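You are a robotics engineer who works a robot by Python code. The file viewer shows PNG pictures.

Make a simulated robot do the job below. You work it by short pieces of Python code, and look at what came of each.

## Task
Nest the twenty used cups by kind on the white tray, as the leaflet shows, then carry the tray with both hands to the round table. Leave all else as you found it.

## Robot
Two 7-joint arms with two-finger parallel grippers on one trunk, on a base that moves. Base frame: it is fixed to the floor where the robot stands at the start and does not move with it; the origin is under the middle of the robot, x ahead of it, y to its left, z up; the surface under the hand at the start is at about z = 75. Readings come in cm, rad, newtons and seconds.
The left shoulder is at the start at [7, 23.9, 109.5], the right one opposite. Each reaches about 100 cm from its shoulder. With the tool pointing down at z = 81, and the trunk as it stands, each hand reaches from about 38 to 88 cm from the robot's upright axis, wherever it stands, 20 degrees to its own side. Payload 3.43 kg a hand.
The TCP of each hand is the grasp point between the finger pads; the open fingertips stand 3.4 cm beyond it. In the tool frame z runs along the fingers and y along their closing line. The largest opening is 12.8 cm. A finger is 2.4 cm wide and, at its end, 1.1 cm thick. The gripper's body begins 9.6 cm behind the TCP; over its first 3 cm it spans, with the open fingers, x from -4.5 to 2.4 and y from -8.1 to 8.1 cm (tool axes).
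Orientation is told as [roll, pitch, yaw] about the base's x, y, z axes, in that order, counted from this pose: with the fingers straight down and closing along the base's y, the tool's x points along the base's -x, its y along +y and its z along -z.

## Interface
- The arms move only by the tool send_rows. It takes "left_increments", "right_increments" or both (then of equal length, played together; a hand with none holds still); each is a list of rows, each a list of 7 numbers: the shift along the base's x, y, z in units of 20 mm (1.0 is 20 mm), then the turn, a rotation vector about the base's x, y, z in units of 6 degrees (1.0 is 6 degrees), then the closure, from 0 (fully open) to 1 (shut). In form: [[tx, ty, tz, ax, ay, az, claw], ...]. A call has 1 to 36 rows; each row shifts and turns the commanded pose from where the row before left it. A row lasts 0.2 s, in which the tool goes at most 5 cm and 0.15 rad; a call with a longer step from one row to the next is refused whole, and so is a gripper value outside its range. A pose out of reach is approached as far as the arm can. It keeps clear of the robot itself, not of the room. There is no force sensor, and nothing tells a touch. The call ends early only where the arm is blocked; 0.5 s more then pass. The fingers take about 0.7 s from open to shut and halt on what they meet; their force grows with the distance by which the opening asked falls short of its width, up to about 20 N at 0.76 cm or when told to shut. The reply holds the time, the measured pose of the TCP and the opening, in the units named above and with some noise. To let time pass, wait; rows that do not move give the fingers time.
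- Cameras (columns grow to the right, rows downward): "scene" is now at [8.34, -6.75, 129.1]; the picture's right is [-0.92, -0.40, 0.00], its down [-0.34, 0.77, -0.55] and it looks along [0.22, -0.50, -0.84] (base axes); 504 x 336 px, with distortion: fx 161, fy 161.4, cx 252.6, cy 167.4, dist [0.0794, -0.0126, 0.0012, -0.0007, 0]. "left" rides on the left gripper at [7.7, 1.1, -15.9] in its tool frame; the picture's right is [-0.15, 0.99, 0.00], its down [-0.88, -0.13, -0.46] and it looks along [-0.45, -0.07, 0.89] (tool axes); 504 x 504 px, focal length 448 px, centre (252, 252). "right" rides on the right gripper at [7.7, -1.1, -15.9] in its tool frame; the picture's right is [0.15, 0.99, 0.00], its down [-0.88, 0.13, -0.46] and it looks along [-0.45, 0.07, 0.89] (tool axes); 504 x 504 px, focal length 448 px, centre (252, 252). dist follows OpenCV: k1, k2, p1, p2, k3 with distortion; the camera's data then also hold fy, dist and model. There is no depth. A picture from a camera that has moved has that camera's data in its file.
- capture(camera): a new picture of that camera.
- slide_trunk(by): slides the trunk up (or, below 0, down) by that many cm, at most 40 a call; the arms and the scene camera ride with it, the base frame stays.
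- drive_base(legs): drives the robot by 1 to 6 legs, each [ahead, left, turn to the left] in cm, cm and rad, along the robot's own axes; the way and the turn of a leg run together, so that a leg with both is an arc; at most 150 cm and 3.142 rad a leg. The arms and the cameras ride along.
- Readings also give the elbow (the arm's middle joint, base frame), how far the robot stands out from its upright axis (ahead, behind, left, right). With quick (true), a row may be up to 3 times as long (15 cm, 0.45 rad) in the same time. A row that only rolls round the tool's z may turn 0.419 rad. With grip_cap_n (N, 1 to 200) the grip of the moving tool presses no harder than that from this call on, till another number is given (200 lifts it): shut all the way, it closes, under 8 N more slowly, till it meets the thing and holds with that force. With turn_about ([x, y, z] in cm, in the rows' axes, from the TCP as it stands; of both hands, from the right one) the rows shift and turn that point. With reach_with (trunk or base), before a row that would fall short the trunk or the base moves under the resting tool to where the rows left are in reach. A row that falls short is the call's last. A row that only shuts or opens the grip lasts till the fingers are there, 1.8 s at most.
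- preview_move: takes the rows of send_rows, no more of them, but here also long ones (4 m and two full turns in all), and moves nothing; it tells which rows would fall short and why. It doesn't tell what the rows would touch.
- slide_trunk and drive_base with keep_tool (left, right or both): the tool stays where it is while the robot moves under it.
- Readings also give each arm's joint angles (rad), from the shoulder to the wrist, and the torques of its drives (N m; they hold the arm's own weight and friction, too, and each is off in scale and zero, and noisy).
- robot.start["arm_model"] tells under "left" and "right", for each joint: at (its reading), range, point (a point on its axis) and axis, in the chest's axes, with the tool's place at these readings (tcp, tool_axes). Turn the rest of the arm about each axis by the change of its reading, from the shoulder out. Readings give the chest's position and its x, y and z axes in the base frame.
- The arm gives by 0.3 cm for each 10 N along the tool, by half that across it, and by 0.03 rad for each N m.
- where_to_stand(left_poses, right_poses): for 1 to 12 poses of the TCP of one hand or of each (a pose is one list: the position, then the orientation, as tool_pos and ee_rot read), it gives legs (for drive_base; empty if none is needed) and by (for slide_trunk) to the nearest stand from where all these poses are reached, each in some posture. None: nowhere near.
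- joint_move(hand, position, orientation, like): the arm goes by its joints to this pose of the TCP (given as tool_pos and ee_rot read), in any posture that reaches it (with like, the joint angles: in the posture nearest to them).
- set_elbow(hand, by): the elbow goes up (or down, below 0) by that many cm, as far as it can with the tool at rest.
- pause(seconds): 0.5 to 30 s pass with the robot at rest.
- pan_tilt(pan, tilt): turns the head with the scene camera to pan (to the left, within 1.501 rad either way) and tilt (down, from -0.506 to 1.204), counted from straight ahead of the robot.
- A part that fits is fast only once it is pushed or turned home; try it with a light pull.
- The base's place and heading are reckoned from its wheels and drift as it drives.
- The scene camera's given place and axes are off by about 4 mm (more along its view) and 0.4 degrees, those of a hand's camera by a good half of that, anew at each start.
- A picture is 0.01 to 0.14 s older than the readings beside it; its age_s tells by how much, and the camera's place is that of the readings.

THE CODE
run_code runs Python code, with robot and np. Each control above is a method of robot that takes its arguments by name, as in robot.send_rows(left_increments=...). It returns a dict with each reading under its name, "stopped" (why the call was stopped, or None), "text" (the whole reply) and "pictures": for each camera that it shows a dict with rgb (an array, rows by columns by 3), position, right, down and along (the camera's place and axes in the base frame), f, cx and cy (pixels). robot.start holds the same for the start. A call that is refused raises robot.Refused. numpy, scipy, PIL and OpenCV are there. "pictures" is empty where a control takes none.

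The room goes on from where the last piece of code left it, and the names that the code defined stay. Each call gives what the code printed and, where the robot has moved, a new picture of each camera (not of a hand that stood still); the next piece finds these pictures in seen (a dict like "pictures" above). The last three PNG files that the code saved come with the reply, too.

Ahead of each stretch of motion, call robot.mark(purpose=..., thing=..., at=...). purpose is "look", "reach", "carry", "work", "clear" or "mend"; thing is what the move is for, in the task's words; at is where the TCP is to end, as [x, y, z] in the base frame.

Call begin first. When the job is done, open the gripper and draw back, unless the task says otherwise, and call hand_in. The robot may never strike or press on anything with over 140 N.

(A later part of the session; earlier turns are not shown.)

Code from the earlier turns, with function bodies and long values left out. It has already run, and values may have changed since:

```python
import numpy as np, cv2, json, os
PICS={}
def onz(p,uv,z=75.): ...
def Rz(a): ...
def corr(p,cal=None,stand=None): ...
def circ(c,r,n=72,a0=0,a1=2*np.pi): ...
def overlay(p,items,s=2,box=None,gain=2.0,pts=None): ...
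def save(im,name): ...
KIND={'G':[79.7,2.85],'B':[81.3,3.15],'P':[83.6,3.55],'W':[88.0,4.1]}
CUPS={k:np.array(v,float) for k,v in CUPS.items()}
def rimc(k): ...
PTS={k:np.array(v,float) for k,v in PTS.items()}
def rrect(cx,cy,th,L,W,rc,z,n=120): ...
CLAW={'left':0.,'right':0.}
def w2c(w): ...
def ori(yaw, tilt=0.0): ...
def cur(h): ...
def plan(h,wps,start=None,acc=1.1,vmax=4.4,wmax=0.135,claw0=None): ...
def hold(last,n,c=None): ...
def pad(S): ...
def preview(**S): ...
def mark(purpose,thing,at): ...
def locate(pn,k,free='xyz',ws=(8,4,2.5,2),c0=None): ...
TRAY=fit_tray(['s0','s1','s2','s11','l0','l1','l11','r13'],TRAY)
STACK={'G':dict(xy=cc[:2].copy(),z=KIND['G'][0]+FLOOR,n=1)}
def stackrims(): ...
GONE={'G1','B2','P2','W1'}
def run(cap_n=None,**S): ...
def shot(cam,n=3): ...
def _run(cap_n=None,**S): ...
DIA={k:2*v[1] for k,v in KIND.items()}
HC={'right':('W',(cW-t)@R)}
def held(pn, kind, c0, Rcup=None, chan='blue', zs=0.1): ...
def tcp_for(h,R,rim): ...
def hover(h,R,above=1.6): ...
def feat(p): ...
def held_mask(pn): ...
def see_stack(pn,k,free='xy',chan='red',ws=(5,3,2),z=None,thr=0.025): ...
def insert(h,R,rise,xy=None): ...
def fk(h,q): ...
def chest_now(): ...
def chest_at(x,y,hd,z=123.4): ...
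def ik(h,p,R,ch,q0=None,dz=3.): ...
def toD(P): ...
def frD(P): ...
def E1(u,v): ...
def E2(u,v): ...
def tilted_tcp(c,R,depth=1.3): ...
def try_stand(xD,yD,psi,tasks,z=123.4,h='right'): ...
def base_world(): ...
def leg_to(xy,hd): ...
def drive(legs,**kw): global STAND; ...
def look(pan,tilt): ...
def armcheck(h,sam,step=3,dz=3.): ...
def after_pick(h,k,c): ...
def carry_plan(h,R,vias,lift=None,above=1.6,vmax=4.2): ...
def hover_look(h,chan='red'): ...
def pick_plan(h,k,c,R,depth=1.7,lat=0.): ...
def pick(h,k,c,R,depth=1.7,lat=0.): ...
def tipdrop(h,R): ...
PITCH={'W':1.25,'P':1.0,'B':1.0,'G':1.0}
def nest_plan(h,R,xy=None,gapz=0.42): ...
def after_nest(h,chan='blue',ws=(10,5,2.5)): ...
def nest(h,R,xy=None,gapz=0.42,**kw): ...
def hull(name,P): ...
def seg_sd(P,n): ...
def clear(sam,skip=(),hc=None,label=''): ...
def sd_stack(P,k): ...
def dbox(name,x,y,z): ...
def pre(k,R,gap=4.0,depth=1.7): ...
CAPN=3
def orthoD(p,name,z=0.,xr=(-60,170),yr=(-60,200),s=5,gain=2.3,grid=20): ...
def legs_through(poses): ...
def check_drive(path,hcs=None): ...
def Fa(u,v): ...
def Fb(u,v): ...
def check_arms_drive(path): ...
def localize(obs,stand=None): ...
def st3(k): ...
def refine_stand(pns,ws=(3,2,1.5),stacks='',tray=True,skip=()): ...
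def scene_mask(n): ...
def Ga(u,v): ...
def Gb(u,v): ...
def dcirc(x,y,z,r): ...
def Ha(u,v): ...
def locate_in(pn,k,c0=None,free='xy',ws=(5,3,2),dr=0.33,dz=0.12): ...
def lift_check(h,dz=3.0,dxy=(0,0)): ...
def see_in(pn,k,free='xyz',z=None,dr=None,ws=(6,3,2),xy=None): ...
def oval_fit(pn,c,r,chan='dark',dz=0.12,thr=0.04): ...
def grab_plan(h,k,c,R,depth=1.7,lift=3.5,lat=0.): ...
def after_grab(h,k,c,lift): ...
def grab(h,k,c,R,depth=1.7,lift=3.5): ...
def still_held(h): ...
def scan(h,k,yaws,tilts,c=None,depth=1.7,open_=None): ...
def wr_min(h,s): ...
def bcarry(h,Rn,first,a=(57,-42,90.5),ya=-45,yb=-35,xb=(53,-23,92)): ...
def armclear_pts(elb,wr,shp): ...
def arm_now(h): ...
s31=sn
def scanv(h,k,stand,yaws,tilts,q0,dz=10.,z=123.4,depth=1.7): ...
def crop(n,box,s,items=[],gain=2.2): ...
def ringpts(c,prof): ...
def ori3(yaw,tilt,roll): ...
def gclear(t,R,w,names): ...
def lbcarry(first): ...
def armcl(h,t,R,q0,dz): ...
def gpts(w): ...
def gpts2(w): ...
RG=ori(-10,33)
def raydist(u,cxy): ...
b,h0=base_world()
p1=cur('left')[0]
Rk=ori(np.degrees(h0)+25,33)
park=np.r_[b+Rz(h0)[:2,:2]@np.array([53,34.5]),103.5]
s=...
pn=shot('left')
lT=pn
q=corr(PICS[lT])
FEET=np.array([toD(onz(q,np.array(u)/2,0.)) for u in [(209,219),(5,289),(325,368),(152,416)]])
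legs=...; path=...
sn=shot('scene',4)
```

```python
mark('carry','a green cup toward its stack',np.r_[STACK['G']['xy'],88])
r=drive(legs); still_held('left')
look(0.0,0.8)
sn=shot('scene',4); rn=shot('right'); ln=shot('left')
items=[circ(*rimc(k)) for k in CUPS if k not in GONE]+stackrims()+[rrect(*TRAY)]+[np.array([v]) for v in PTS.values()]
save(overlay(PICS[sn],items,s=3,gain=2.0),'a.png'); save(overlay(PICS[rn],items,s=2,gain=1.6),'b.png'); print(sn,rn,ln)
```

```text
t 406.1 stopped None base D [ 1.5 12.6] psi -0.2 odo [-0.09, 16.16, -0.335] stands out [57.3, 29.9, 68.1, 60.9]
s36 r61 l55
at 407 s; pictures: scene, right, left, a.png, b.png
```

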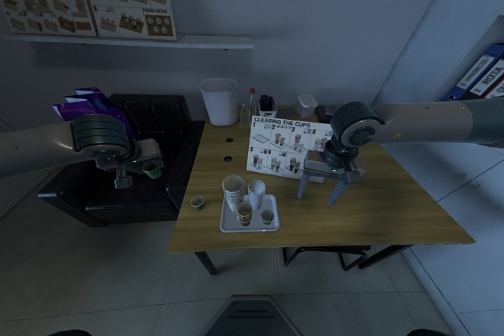

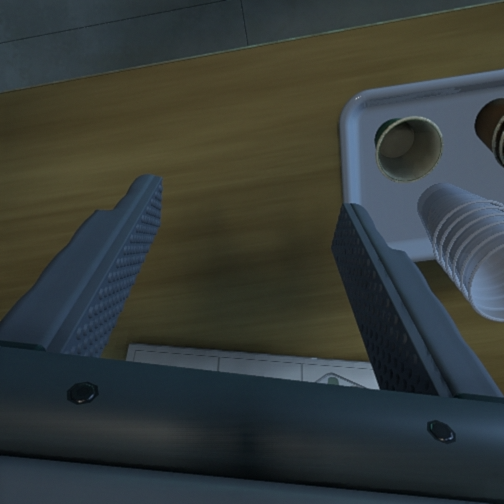

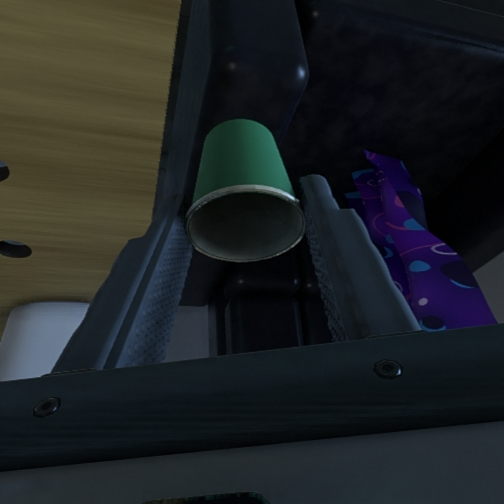

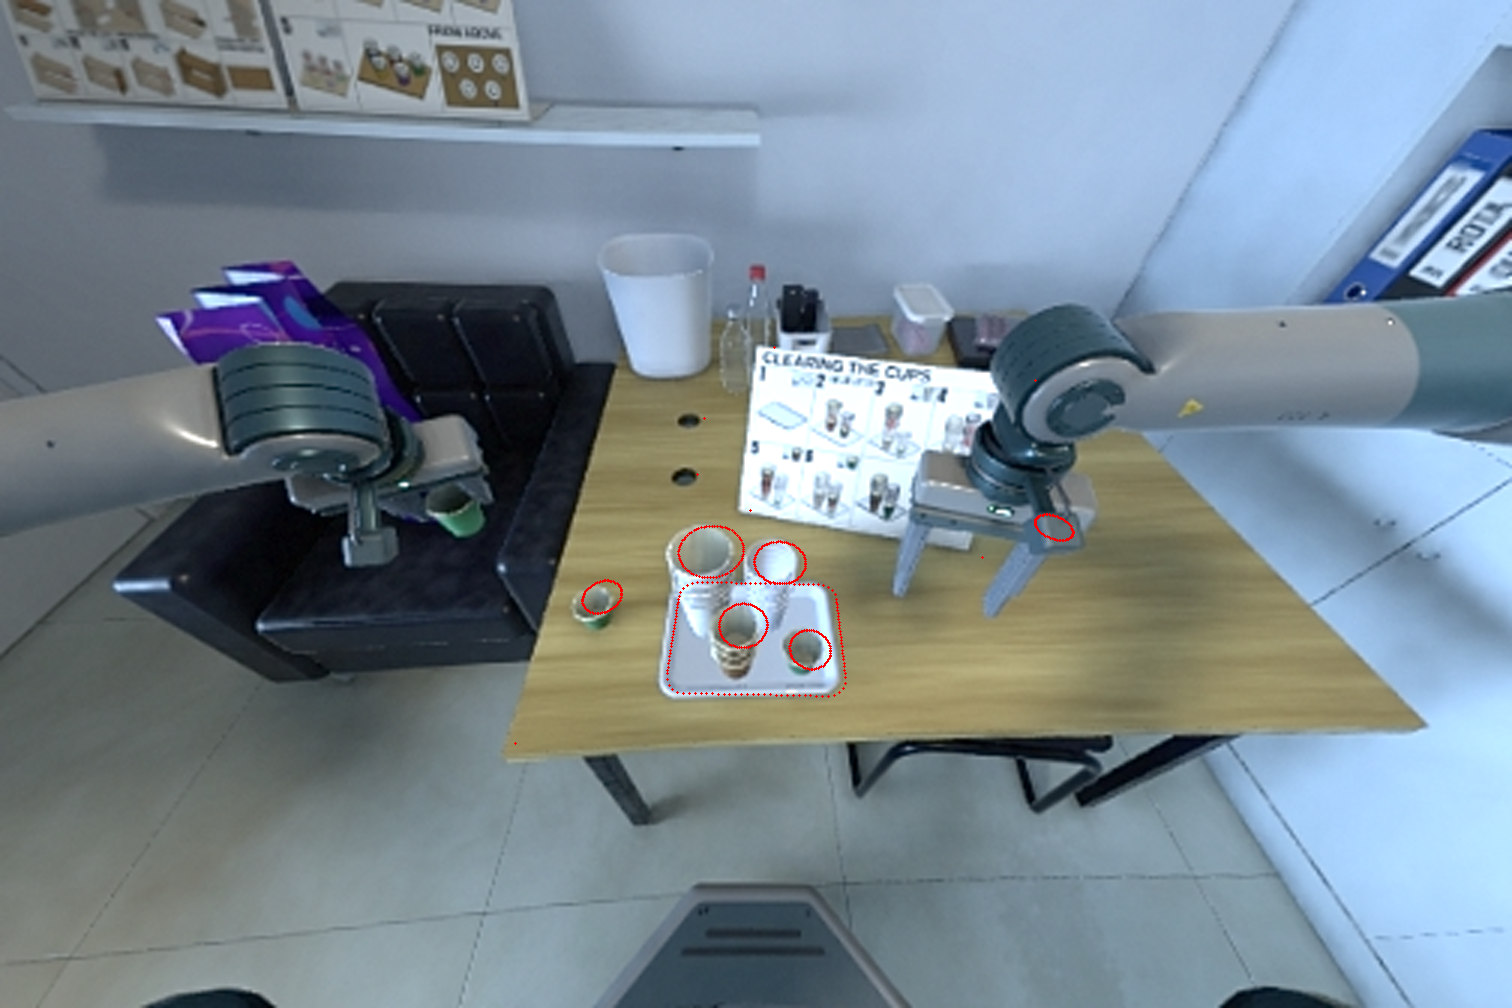

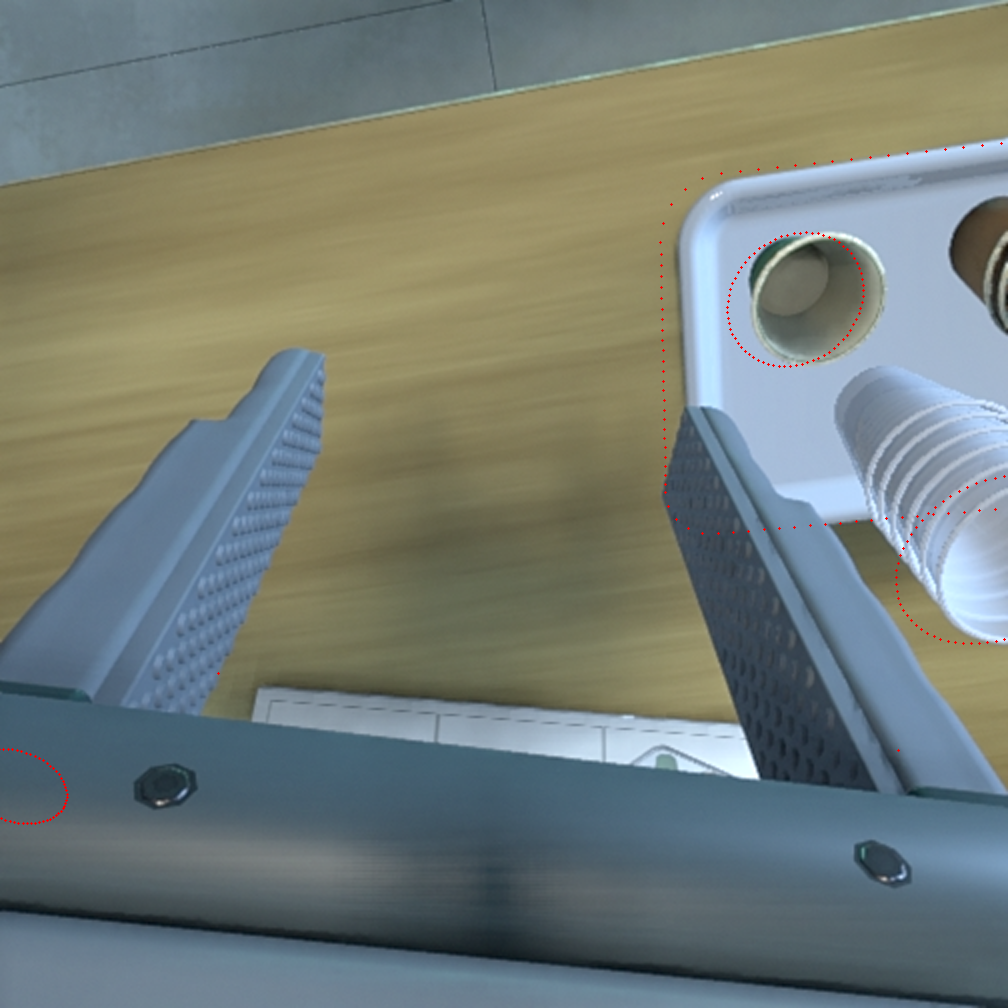

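```python
obs=[(sn,PTS['BL'],(738/3,511/3)),(sn,PTS['BR'],(969/3,549/3)),(sn,PTS['TL'],(757/3,347/3)),(sn,PTS['hole2'],(689/3,420/3)),(sn,PTS['hole1'],(684/3,477/3)),(sn,rimc('G2')[0],(591/3,602/3)),(rn,st3('G'),(820/2,298/2)),(rn,PTS['BR'],(259/2,688/2))]
localize(obs); refine_stand([sn,rn],stacks='BG',skip=('G3',))
save(overlay(PICS[rn],items,s=2,gain=1.6),'b.png')
Rn=ori(-12,33); hv=hover('left',Rn,above=1.5)+[-0.1,-0.3,0]; pl0=cur('left')[0]; print(pl0,hv)
sl=plan('left',[dict(p=[47,12,101],r=12),dict(p=[43.5,-5,96],r=5,R=Rn),dict(p=hv+[-0.8,-0.3,3],r=2,v=3),dict(p=hv,R=Rn,v=2.2)],vmax=4.0)
R3=ori(-30,0); pg=pre('G3',R3,gap=3.8); pr0=cur('right')[0]
sr=plan('right',[dict(p=[50,-45,98],r=12),dict(p=pg+[-1,0,3],r=3),dict(p=pg,R=R3,c=w2c(7.8))],vmax=4.2)
print(len(sl),len(sr),wr_min('left',sl),wr_min('right',sr)); clear(sl,hc=HC['left'],label='left'); clear(sr,label='right'); armcheck('left',sl,step=2,dz=10); armcheck('right',sr,step=2,dz=10)
S_=pad(dict(left=sl,right=sr)); print(min(np.linalg.norm(a[0]-b_[0]) for a,b_ in zip(S_['left'],S_['right']))); r=preview(left=sl,right=sr)
```

```text
stand [ 5.821 -3.399  0.073] base D [ 1.7 13.4] psi -2.6 res [ 0.1  0.1 -0.2  0.7  0.1  0.2  0.   0.2 -0.   0.1 -0.1  0.5  0.3  0.6 -0.3  0.3]
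stand [ 5.765 -3.173  0.071] base D [ 1.61 13.63] psi -2.73 [('s36', 72), ('s36', 102), ('r61', 23), ('r61', 38)] 0.3
[ 65.08306106  33.05924121 103.5751071 ] [46.38287459 -5.76834687 87.09572159]
18 16 (np.float64(27.6), np.float64(44.4)) (np.float64(36.3), np.float64(71.0))
clearance left [('sG', 1.4), ('sP', 2.4), ('sB', 2.9), ('sW', 3.9), ('desk', 6.2)]
clearance right [('leaflet', 2.6), ('G3', 3.8), ('desk', 8.1), ('sP', 15.2), ('sB', 19.4)]
arm left ik err 2.62 arm clearance 22.6 qmin [ 1.44 -0.07 -2.16  2.1   0.81 -1.75  1.87] qmax [ 2.04  1.02 -1.85  2.5   1.19 -1.4   2.49]
arm right ik err 0.0 arm clearance 10.3 qmin [ 1.49  0.78 -2.21  0.96 -1.46  1.24 -2.72] qmax [ 2.03  1.02 -1.87  2.36 -1.37  1.26 -1.41]
49.74754747646624
preview 18 rows: left hand would fall short: row 4, 5, 6, 7, 8, 9 (row 4: joint 4 at its end (1 is at the shoulder); short by 1.0 cm and 0.0 rad; another posture of the arm reaches the last pose; with reach_with the robot looks for a place from which the rows are in reach)
at 407 s; pictures: scene, b.png
```

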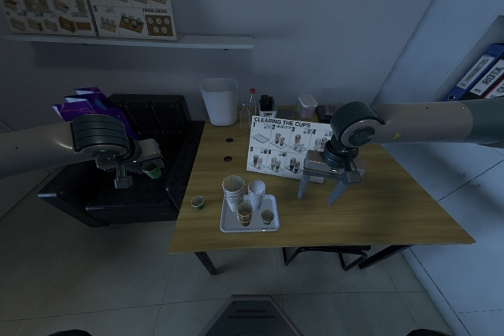

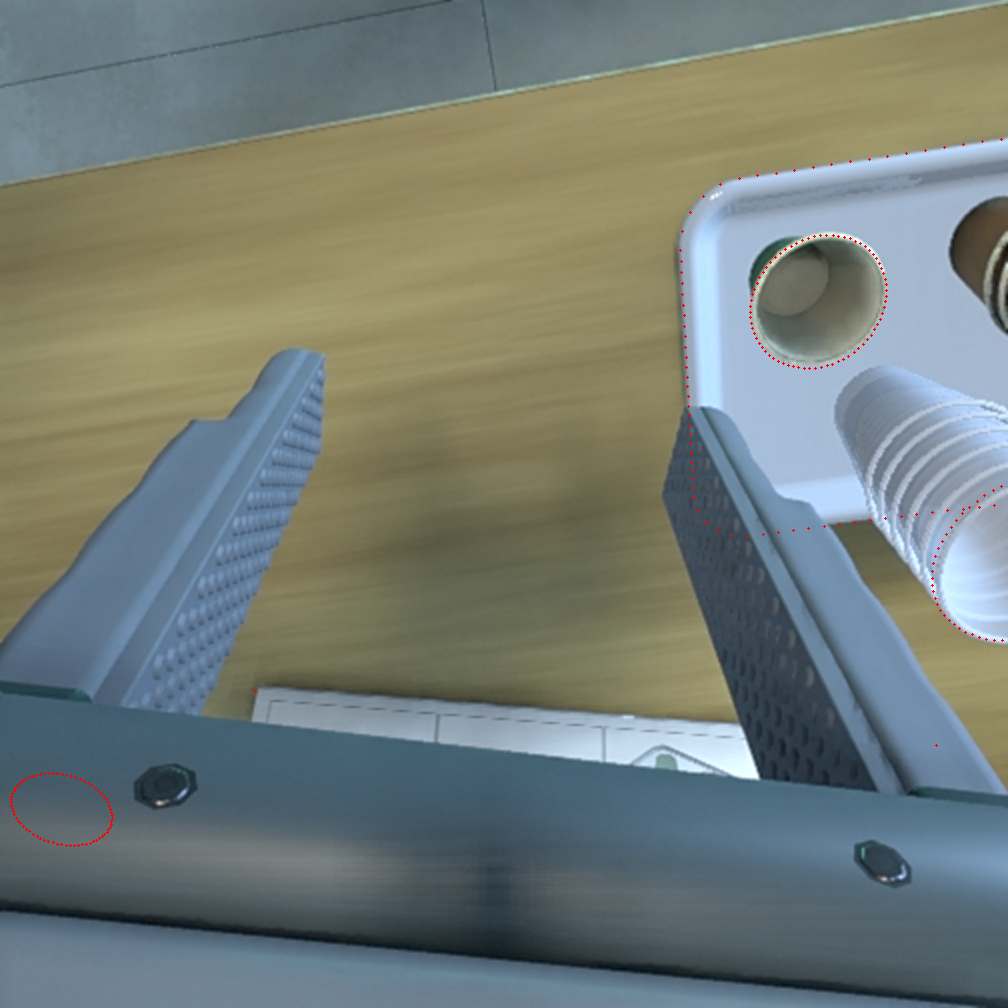

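```python
scan('right','G3',(-20,-30,-45,-60,-80),(0,8))
sl=plan('left',[dict(p=[58,11,103],r=12,R=ori(-8,33)),dict(p=[47,-3,100.5],r=6,R=Rn),dict(p=hv+[-1.2,-0.5,4],r=2,v=3),dict(p=hv,R=Rn,v=2.2)],vmax=4.0)
print(wr_min('left',sl)); clear(sl,hc=HC['left'],label='left'); r=preview(left=sl)
```

```text
G3 -20 0 wr 72.3 e 0.0 arm 8.4 q7 -2.97 q6 1.46 clearance  [('leaflet', 1.8), ('sP', 38.7), ('sG', 40.1), ('sB', 46.8), ('sW', 46.9)]
G3 -30 0 wr 72.3 e 0.0 arm 8.4 q7 -2.8 q6 1.48 clearance  [('leaflet', 2.5), ('sP', 38.6), ('sG', 39.7), ('sB', 46.1), ('sW', 46.8)]
G3 -45 0 wr 72.3 e 0.0 arm 8.4 q7 -2.54 q6 1.49 clearance  [('leaflet', 2.6), ('sP', 37.0), ('sG', 38.7), ('sB', 44.8), ('sW', 45.1)]
G3 -60 0 wr 72.3 e 0.0 arm 8.4 q7 -2.28 q6 1.48 clearance  [('leaflet', 2.3), ('sP', 36.3), ('sG', 38.6), ('sW', 44.2), ('sB', 44.4)]
G3 -80 0 wr 72.3 e 0.0 arm 8.4 q7 -1.93 q6 1.48 clearance  [('leaflet', 3.6), ('sP', 36.7), ('sG', 38.9), ('sW', 44.5), ('case', 44.9)]
G3 -20 8 wr 69.1 e 0.0 arm 10.7 q7 -2.86 q6 1.36 clearance  [('leaflet', 2.2), ('sP', 38.0), ('sG', 39.1), ('sB', 45.9), ('sW', 46.0)]
G3 -30 8 wr 69.0 e 0.0 arm 10.4 q7 -2.67 q6 1.37 clearance  [('leaflet', 2.5), ('sP', 37.6), ('sG', 37.9), ('sB', 44.7), ('sW', 45.9)]
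G3 -45 8 wr 69.0 e 0.0 arm 9.7 q7 -2.39 q6 1.39 clearance  [('leaflet', 2.6), ('sP', 35.4), ('sG', 36.5), ('sB', 42.9), ('sW', 43.5)]
G3 -60 8 wr 69.2 e 0.0 arm 8.9 q7 -2.13 q6 1.42 clearance  [('leaflet', 1.8), ('sP', 34.2), ('sG', 36.1), ('sW', 42.1), ('sB', 42.2)]
G3 -80 8 wr 69.9 e 0.01 arm 7.8 q7 -1.78 q6 1.46 clearance  [('leaflet', 2.1), ('sP', 34.5), ('sG', 36.4), ('sW', 42.0), ('sB', 42.7)]
(np.float64(33.8), np.float64(44.4))
clearance left [('sG', 1.4), ('sP', 2.4), ('sW', 2.5), ('sB', 2.9), ('desk', 6.2)]
preview 19 rows: every row is in reach
at 407 s; pictures: scene
```

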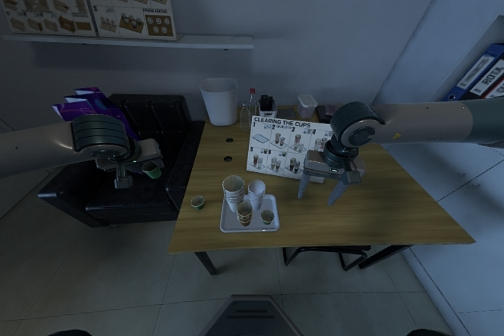

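```python
R3=ori(-38,0); pg=pre('G3',R3,gap=3.8)
sr=plan('right',[dict(p=[49,-47,98],r=12),dict(p=pg+[-1,-0.3,3],r=3),dict(p=pg,R=R3,c=w2c(7.8))],vmax=4.2)
assert clear(sr,label='right')>2
mark('carry','a green cup to its stack',hv); run(left=sl,right=sr); still_held('left')
pn,c2=hover_look('left',chan='red'); c2=see_stack(pn,'G',chan='red',ws=(10,7,4,2)); c3=see_stack(pn,'G',chan='blue',ws=(10,7,4,2))
rn=shot('right'); cG3=locate(rn,'G3',free='xy',ws=(14,8,4,2.5,2)); c1=locate(rn,'G3',free='xyz',c0=cG3,ws=(4,3,2))
save(overlay(PICS[rn],[circ(*rimc('G3')),circ(cG3,KIND['G'][1])],s=2,gain=1.6),'b.png')
```

```text
clearance right [('leaflet', 3.2), ('G3', 3.8), ('desk', 8.1), ('sP', 15.2), ('sB', 19.4)]
preview 19 rows: every row is in reach
left t 412.3 pos [46.28 -5.52 87.21] err [-0.1   0.25  0.12] [-0.002 -0.002  0.   ] w 5.12 q [ 1.47 -0.04 -2.    2.13  0.82 -1.67  2.35] elb [ 53.  18. 118.]
right t 412.3 pos [ 60.54 -53.42  86.73] err [-0.2  -0.02  0.06] [-0.002 -0.003  0.003] w 7.85 q [ 1.43  0.82 -1.7   1.02 -1.53  1.31 -2.54] elb [ 19. -47. 119.]
stack l56 G [47.74 -5.79 79.88] d [ 0.14 -0.07  0.  ] 13 0.52
stack l56 G [47.85 -5.58 79.88] d [0.25 0.14 0.  ] 24 0.23
stack l56 G [47.86 -5.58 79.88] d [0.26 0.14 0.  ] 23 0.15
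locate r62 G3 [ 60.73 -53.33  79.47] d [-0.    0.07  0.  ] 72 0.21
locate r62 G3 [ 60.71 -53.32  79.55] d [-0.02  0.01  0.09] 72 0.22
at 412 s; pictures: scene, right, left, a.png, b.png
```

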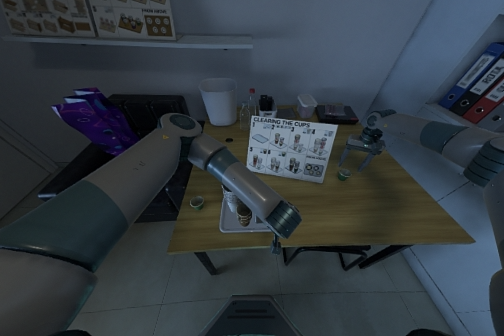

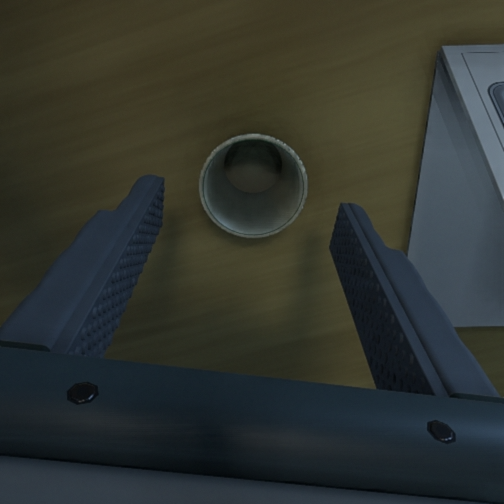

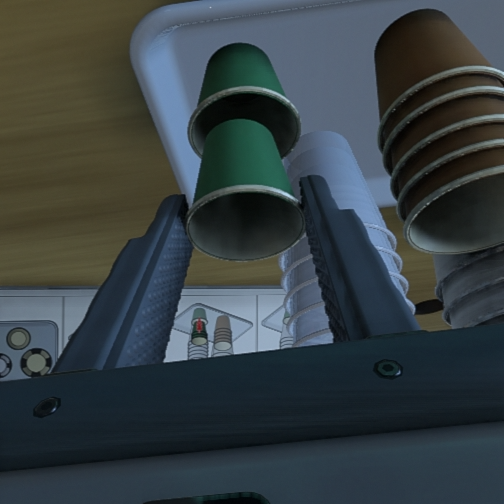

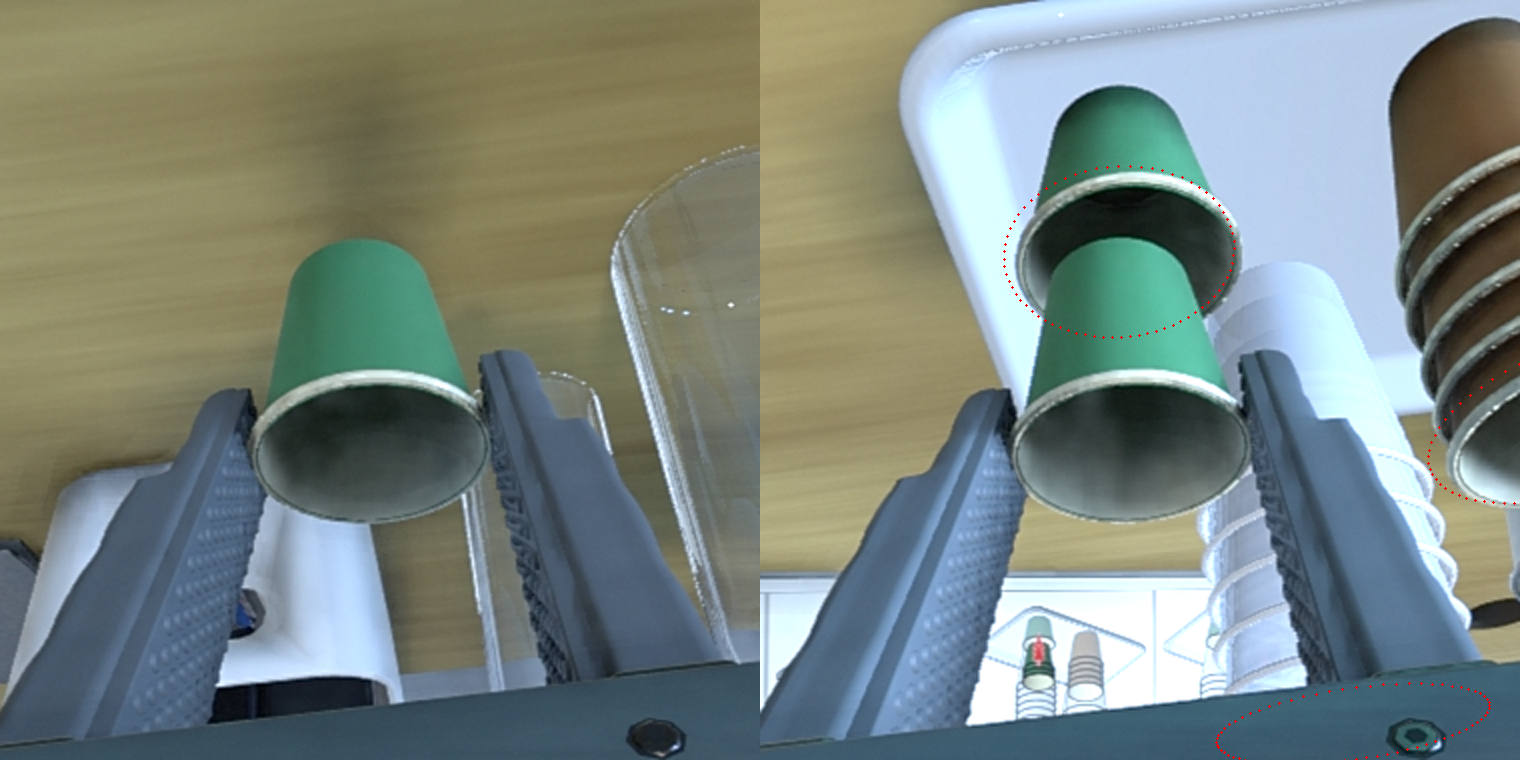

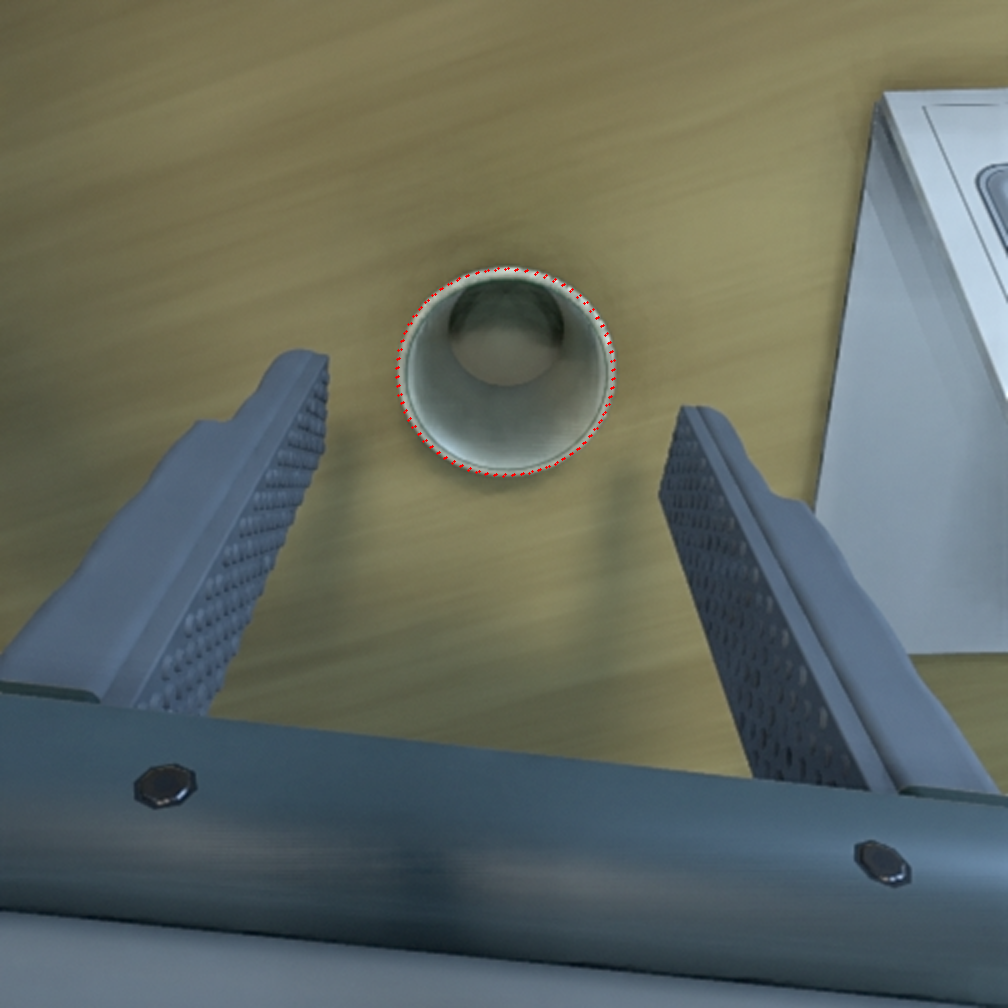

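```python
GXY=np.array([47.82,-5.58]); SB=STACK['B']['xy'].copy(); STACK['B']['xy']=SB+[0.1,0.25]
sl=nest_plan('left',Rn,GXY,0.42); sl=sl+hold(sl[-1],1,w2c(DIA['G']+1.1))
assert clear(sl,skip=('sG',),hc=HC['left'],label='nest')>0.5; STACK['B']['xy']=SB
cG3=np.array([60.72,-53.33,79.5]); CUPS['G3']=cG3[:2].copy()
sr,ok=grab_plan('right','G3',cG3,R3,1.6,3.5); assert ok
# let the left fingers finish opening before the call ends
mark('carry','a green cup into its stack',sl[-1][0]); run(cap_n=CAPN,left=sl,right=sr)
pn,c2,im=after_nest('left',chan='red'); rn=after_grab('right','G3',cG3,3.5)
z0=79.88
cs=[circ(np.r_[GXY,z],KIND['G'][1]) for z in (z0,z0+1.3)]
save(np.hstack([overlay(PICS[pn],[],s=4,box=(155,80,340,280),gain=1.9),overlay(PICS[pn],cs,s=4,box=(155,80,340,280),gain=1.9)]),'a.png')
```

```text
clearance nest [('sB', 1.1), ('sP', 2.1), ('desk', 2.9), ('sW', 6.7), ('leaflet', 23.8)]
clearance pick [('G3', 0.7), ('leaflet', 2.6), ('desk', 2.7), ('sP', 37.6), ('sG', 39.1)]
preview 13 rows: every row is in reach
left t 416.9 pos [46.75 -5.49 83.8 ] err [ 0.04 -0.16 -0.  ] [ 0.001 -0.001  0.001] w 6.83 q [ 1.43 -0.04 -2.06  2.08  0.76 -1.63  2.35] elb [ 53.  18. 116.]
right t 416.9 pos [ 60.93 -53.37  84.74] err [ 0.21 -0.04 -0.06] [ 0.005  0.    -0.004] w 5.15 q [ 1.4   0.79 -1.69  0.97 -1.53  1.3  -2.56] elb [ 19. -46. 118.]
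stack l57 G [48.11 -5.75 80.76] d [ 0.51 -0.03 -0.46] 52 0.38
rise 0.88
held r63 G [0.04 0.02 1.89 2.7 ] 58 0.12
from pre-grasp [ 0.18 -0.11  1.74]
width 5.15 asked 4.26
at 417 s; pictures: scene, right, left, a.png
```

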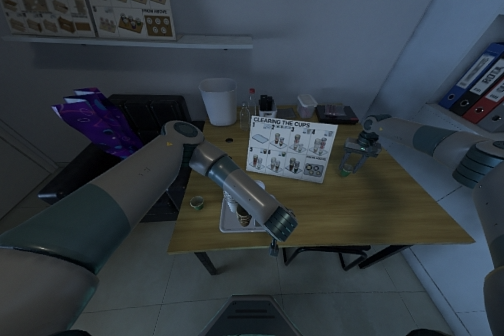

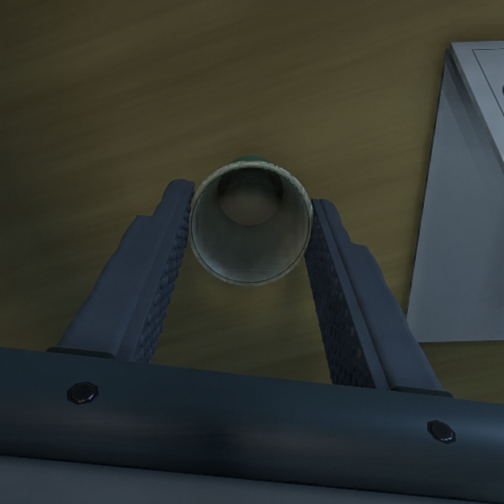

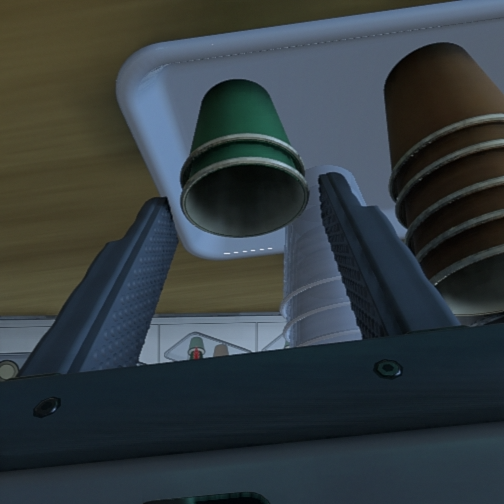

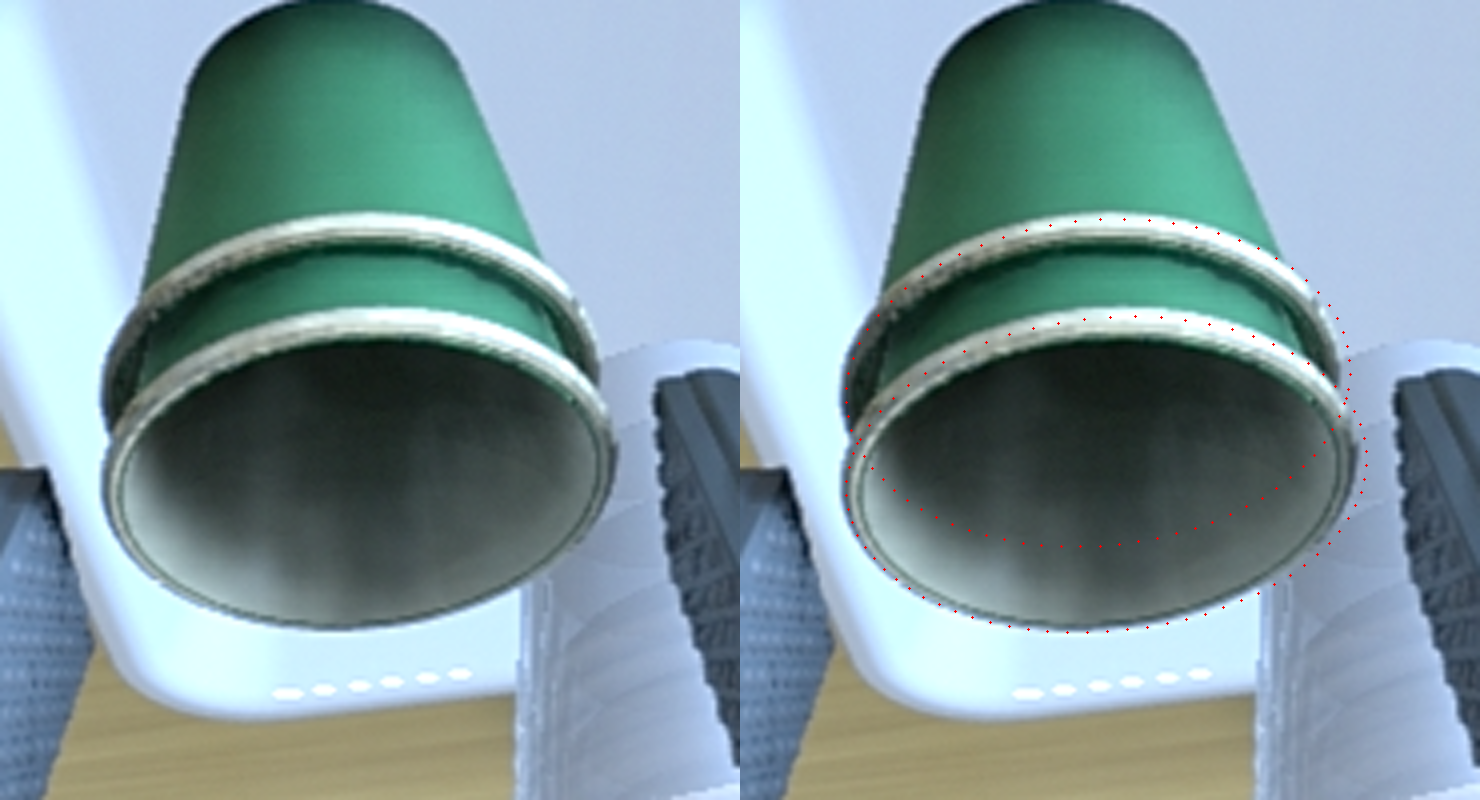

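```python
STACK['G']['z']=81.17; PITCH['G']=1.28; STACK['G']['xy']=np.array([47.7,-5.7])
for yaw in (10,0,-10,-20,-30):
    R=ori(yaw,0); pl=tcp_for('right',R,np.r_[STACK['G']['xy'],STACK['G']['z']+tipdrop('right',R)+0.6])
    print(yaw,round(tipdrop('right',R),2),end=' '); clear([(pl+[0,0,z],R,w2c(6.85)) for z in (0,2,4,6)],skip=('sG','desk'))
R2=ori(-5,0); pg=pre('G2',R2,gap=3.8); pl0=cur('left')[0]
sl=plan('left',[dict(p=pl0+[-1.6,0,3.5],r=2.5,R=Rn,c=CLAW['left']),dict(p=[44.5,-4.5,94],r=4),dict(p=[49,8,99],r=6),dict(p=[60,21,97],r=7),dict(p=pg+[0,0,2],r=2,R=R2),dict(p=pg,R=R2,c=w2c(7.8))],vmax=4.2)
Rr=ori(-8,0); pr0=cur('right')[0]; hv=hover('right',Rr,above=1.5)+[-0.15,-0.3,0]
sr=plan('right',[dict(p=pr0+[-3,-1,5.5],r=4,R=R3),dict(p=[47,-42,91.5],r=10),dict(p=hv+[-0.8,-4,2],r=4,R=Rr),dict(p=hv,R=Rr,v=2.2)],vmax=3.8)
print(len(sl),len(sr),wr_min('left',sl),wr_min('right',sr)); clear(sl,label='left',skip=('sG',)); clear(sl[:5]); clear(sr,hc=HC['right'],label='right')
S_=pad(dict(left=sl,right=sr)); print(min(np.linalg.norm(a[0]-b_[0]) for a,b_ in zip(S_['left'],S_['right']))); r=preview(left=sl,right=sr)
```

```text
10 1.51 clearance  [('sB', 1.0), ('sW', 3.4), ('sP', 4.0), ('leaflet', 23.8), ('G2', 25.4)]
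0 1.51 clearance  [('sB', 0.9), ('sW', 2.5), ('sP', 3.4), ('leaflet', 24.3), ('G2', 25.1)]
-10 1.51 clearance  [('sB', 1.1), ('sW', 2.2), ('sP', 2.8), ('leaflet', 24.9), ('G2', 24.9)]
-20 1.51 clearance  [('sB', 1.0), ('sP', 2.0), ('sW', 2.5), ('G2', 24.9), ('leaflet', 25.5)]
-30 1.51 clearance  [('sB', 1.0), ('sP', 1.1), ('sW', 3.0), ('G2', 25.1), ('leaflet', 26.0)]
17 20 (np.float64(35.2), np.float64(48.8)) (np.float64(42.8), np.float64(71.1))
clearance left [('sB', 1.1), ('sW', 1.4), ('sP', 2.4), ('G2', 3.8), ('desk', 5.6)]
clearance  [('sG', 0.5), ('sB', 1.1), ('sP', 2.4), ('desk', 5.6), ('sW', 6.1)]
clearance right [('sG', 1.3), ('sP', 2.4), ('leaflet', 3.2), ('sB', 3.2), ('desk', 3.8)]
32.84192974672294
preview 20 rows: every row is in reach
at 417 s; pictures: scene
```

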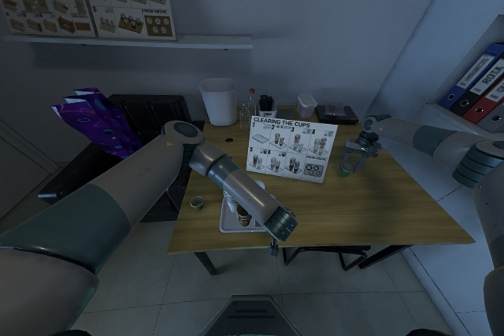

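```python
sl=plan('left',[dict(p=pl0+[-1.6,-0.1,3.5],r=2.5,R=Rn,c=CLAW['left']),dict(p=[44.5,-4.7,95],r=4),dict(p=[49,8,100.5],r=6),dict(p=[60,21,98],r=7),dict(p=pg+[0,0,2],r=2,R=R2),dict(p=pg,R=R2,c=w2c(7.8))],vmax=4.2)
assert clear(sl[4:],label='left')>1.5
mark('carry','a green cup to its stack',hv); run(left=sl,right=sr); still_held('right')
pn,c2=hover_look('right',chan='red'); c2=see_stack(pn,'G',chan='red',ws=(10,7,4,2)); c3=see_stack(pn,'G',chan='blue',ws=(10,7,4,2))
ln=shot('left'); cG2=locate(ln,'G2',free='xy',ws=(14,8,4,2.5,2)); c1=locate(ln,'G2',free='xyz',c0=cG2,ws=(4,3,2))
save(overlay(PICS[ln],[circ(*rimc('G2')),circ(cG2,KIND['G'][1])],s=2,gain=1.6),'b.png')
```

```text
clearance left [('sW', 2.6), ('G2', 3.8), ('sB', 4.4), ('sP', 4.6), ('desk', 8.1)]
preview 20 rows: every row is in reach
left t 422.1 pos [63.04 22.83 86.64] err [-0.05 -0.02 -0.03] [-0.001 -0.002 -0.006] w 7.73 q [ 1.48  0.83 -1.82  1.98  1.38 -1.3   1.36] elb [ 53.  54. 120.]
right t 422.1 pos [47.66 -6.01 88.87] err [0.08 0.01 0.05] [-0.001 -0.001 -0.001] w 5.15 q [ 1.45  0.48 -1.75  2.12 -1.8   1.43 -1.6 ] elb [ 30. -37. 118.]
stack r64 G [47.72 -5.64 81.17] d [0.02 0.06 0.  ] 23 0.34
stack r64 G [47.72 -5.64 81.17] d [0.02 0.06 0.  ] 24 0.39
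stack r64 G [47.72 -5.64 81.17] d [0.02 0.06 0.  ] 21 0.28
locate l58 G2 [63.08 22.8  79.47] d [-0.   -0.05  0.  ] 72 0.21
locate l58 G2 [63.09 22.79 79.45] d [ 0.   -0.   -0.02] 72 0.21
at 422 s; pictures: scene, right, left, a.png, b.png
```

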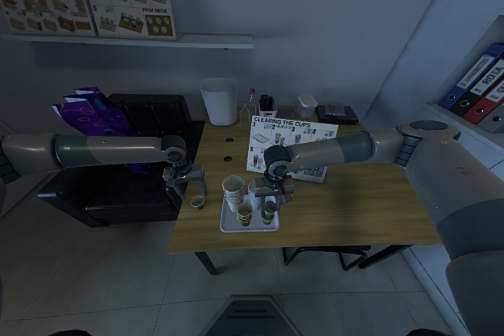

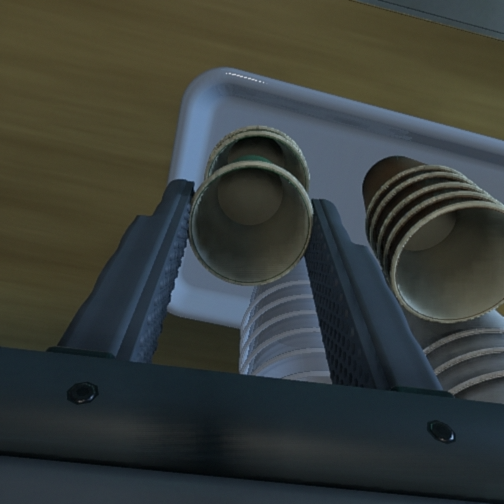

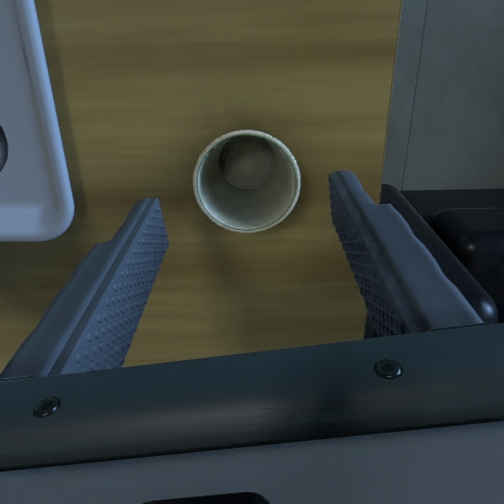

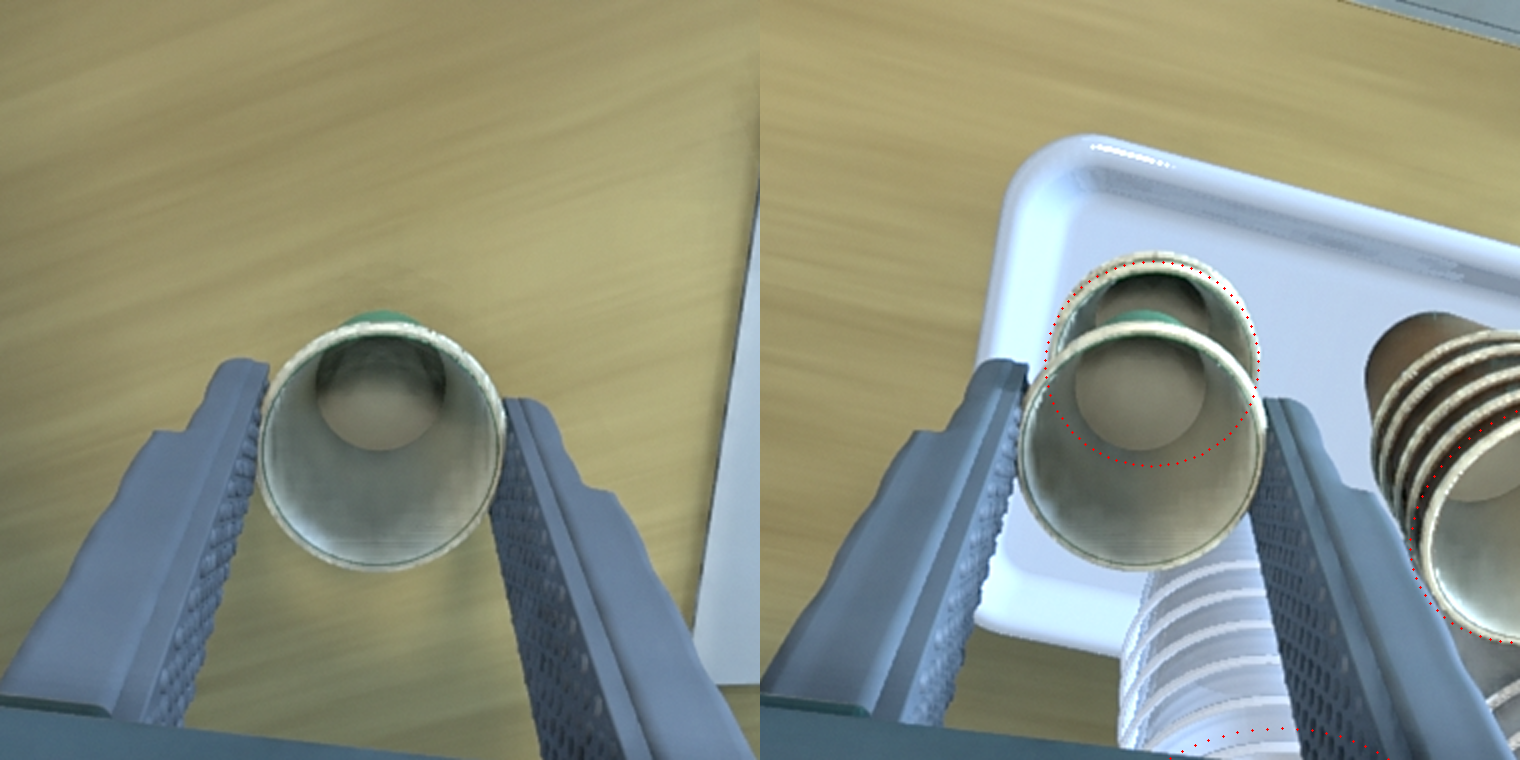

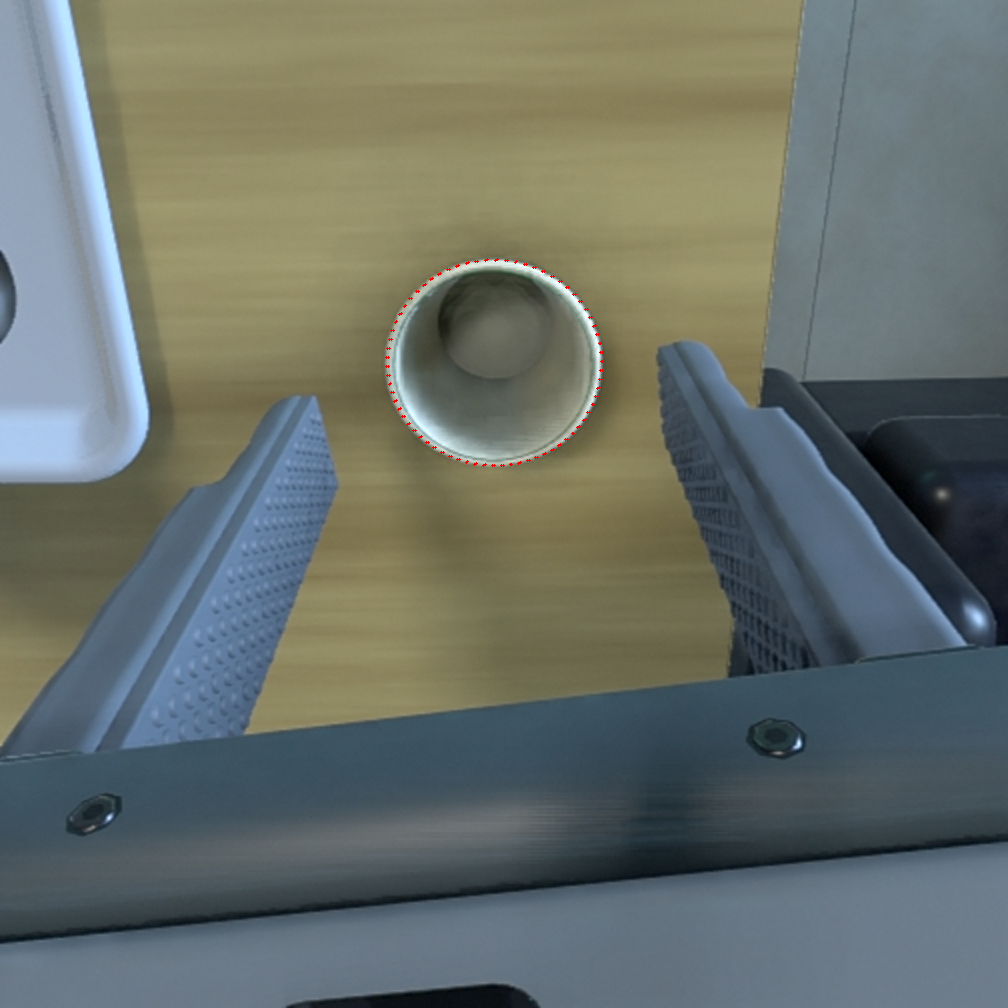

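```python
GXY=np.array([47.72,-5.65])
sr=nest_plan('right',Rr,GXY,0.7); sr=sr+hold(sr[-1],1,w2c(DIA['G']+1.1))
assert clear(sr,skip=('sG',),hc=HC['right'],label='nest')>0.5
cG2=np.array([63.08,22.8,79.47]); CUPS['G2']=cG2[:2].copy()
sl,ok=grab_plan('left','G2',cG2,R2,1.6,3.5); assert ok
mark('carry','a green cup into its stack',sr[-1][0]); run(cap_n=CAPN,left=sl,right=sr)
pn,c2,im=after_nest('right',chan='red'); ln=after_grab('left','G2',cG2,3.5)
z0=81.17
cs=[circ(np.r_[GXY,z],KIND['G'][1]) for z in (z0,z0+1.28)]
save(np.hstack([overlay(PICS[pn],[],s=4,box=(160,110,345,300),gain=1.7),overlay(PICS[pn],cs,s=4,box=(160,110,345,300),gain=1.7)]),'a.png')
```

```text
clearance nest [('sB', 1.0), ('sP', 2.2), ('sW', 2.3), ('desk', 3.9), ('leaflet', 24.3)]
clearance pick [('G2', 0.7), ('desk', 2.7), ('sW', 5.0), ('sB', 13.0), ('sP', 14.9)]
preview 13 rows: every row is in reach
left t 426.8 pos [63.12 22.84 84.66] err [ 0.04  0.04 -0.11] [-0.002  0.001  0.005] w 5.05 q [ 1.44  0.82 -1.83  1.95  1.35 -1.28  1.36] elb [ 53.  54. 119.]
right t 426.8 pos [47.64 -5.74 85.25] err [-0.12 -0.06 -0.02] [-0.002  0.001 -0.001] w 6.84 q [ 1.39  0.46 -1.78  2.08 -1.87  1.4  -1.6 ] elb [ 30. -37. 116.]
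stack r65 G [47.9  -5.66 81.31] d [ 0.2   0.04 -1.14] 57 0.39
rise 0.14
held l59 G [ 0.03 -0.02  1.75  2.67] 58 0.22
from pre-grasp [ 0.03 -0.04  1.69]
width 5.05 asked 4.26
at 427 s; pictures: scene, right, left, a.png
```

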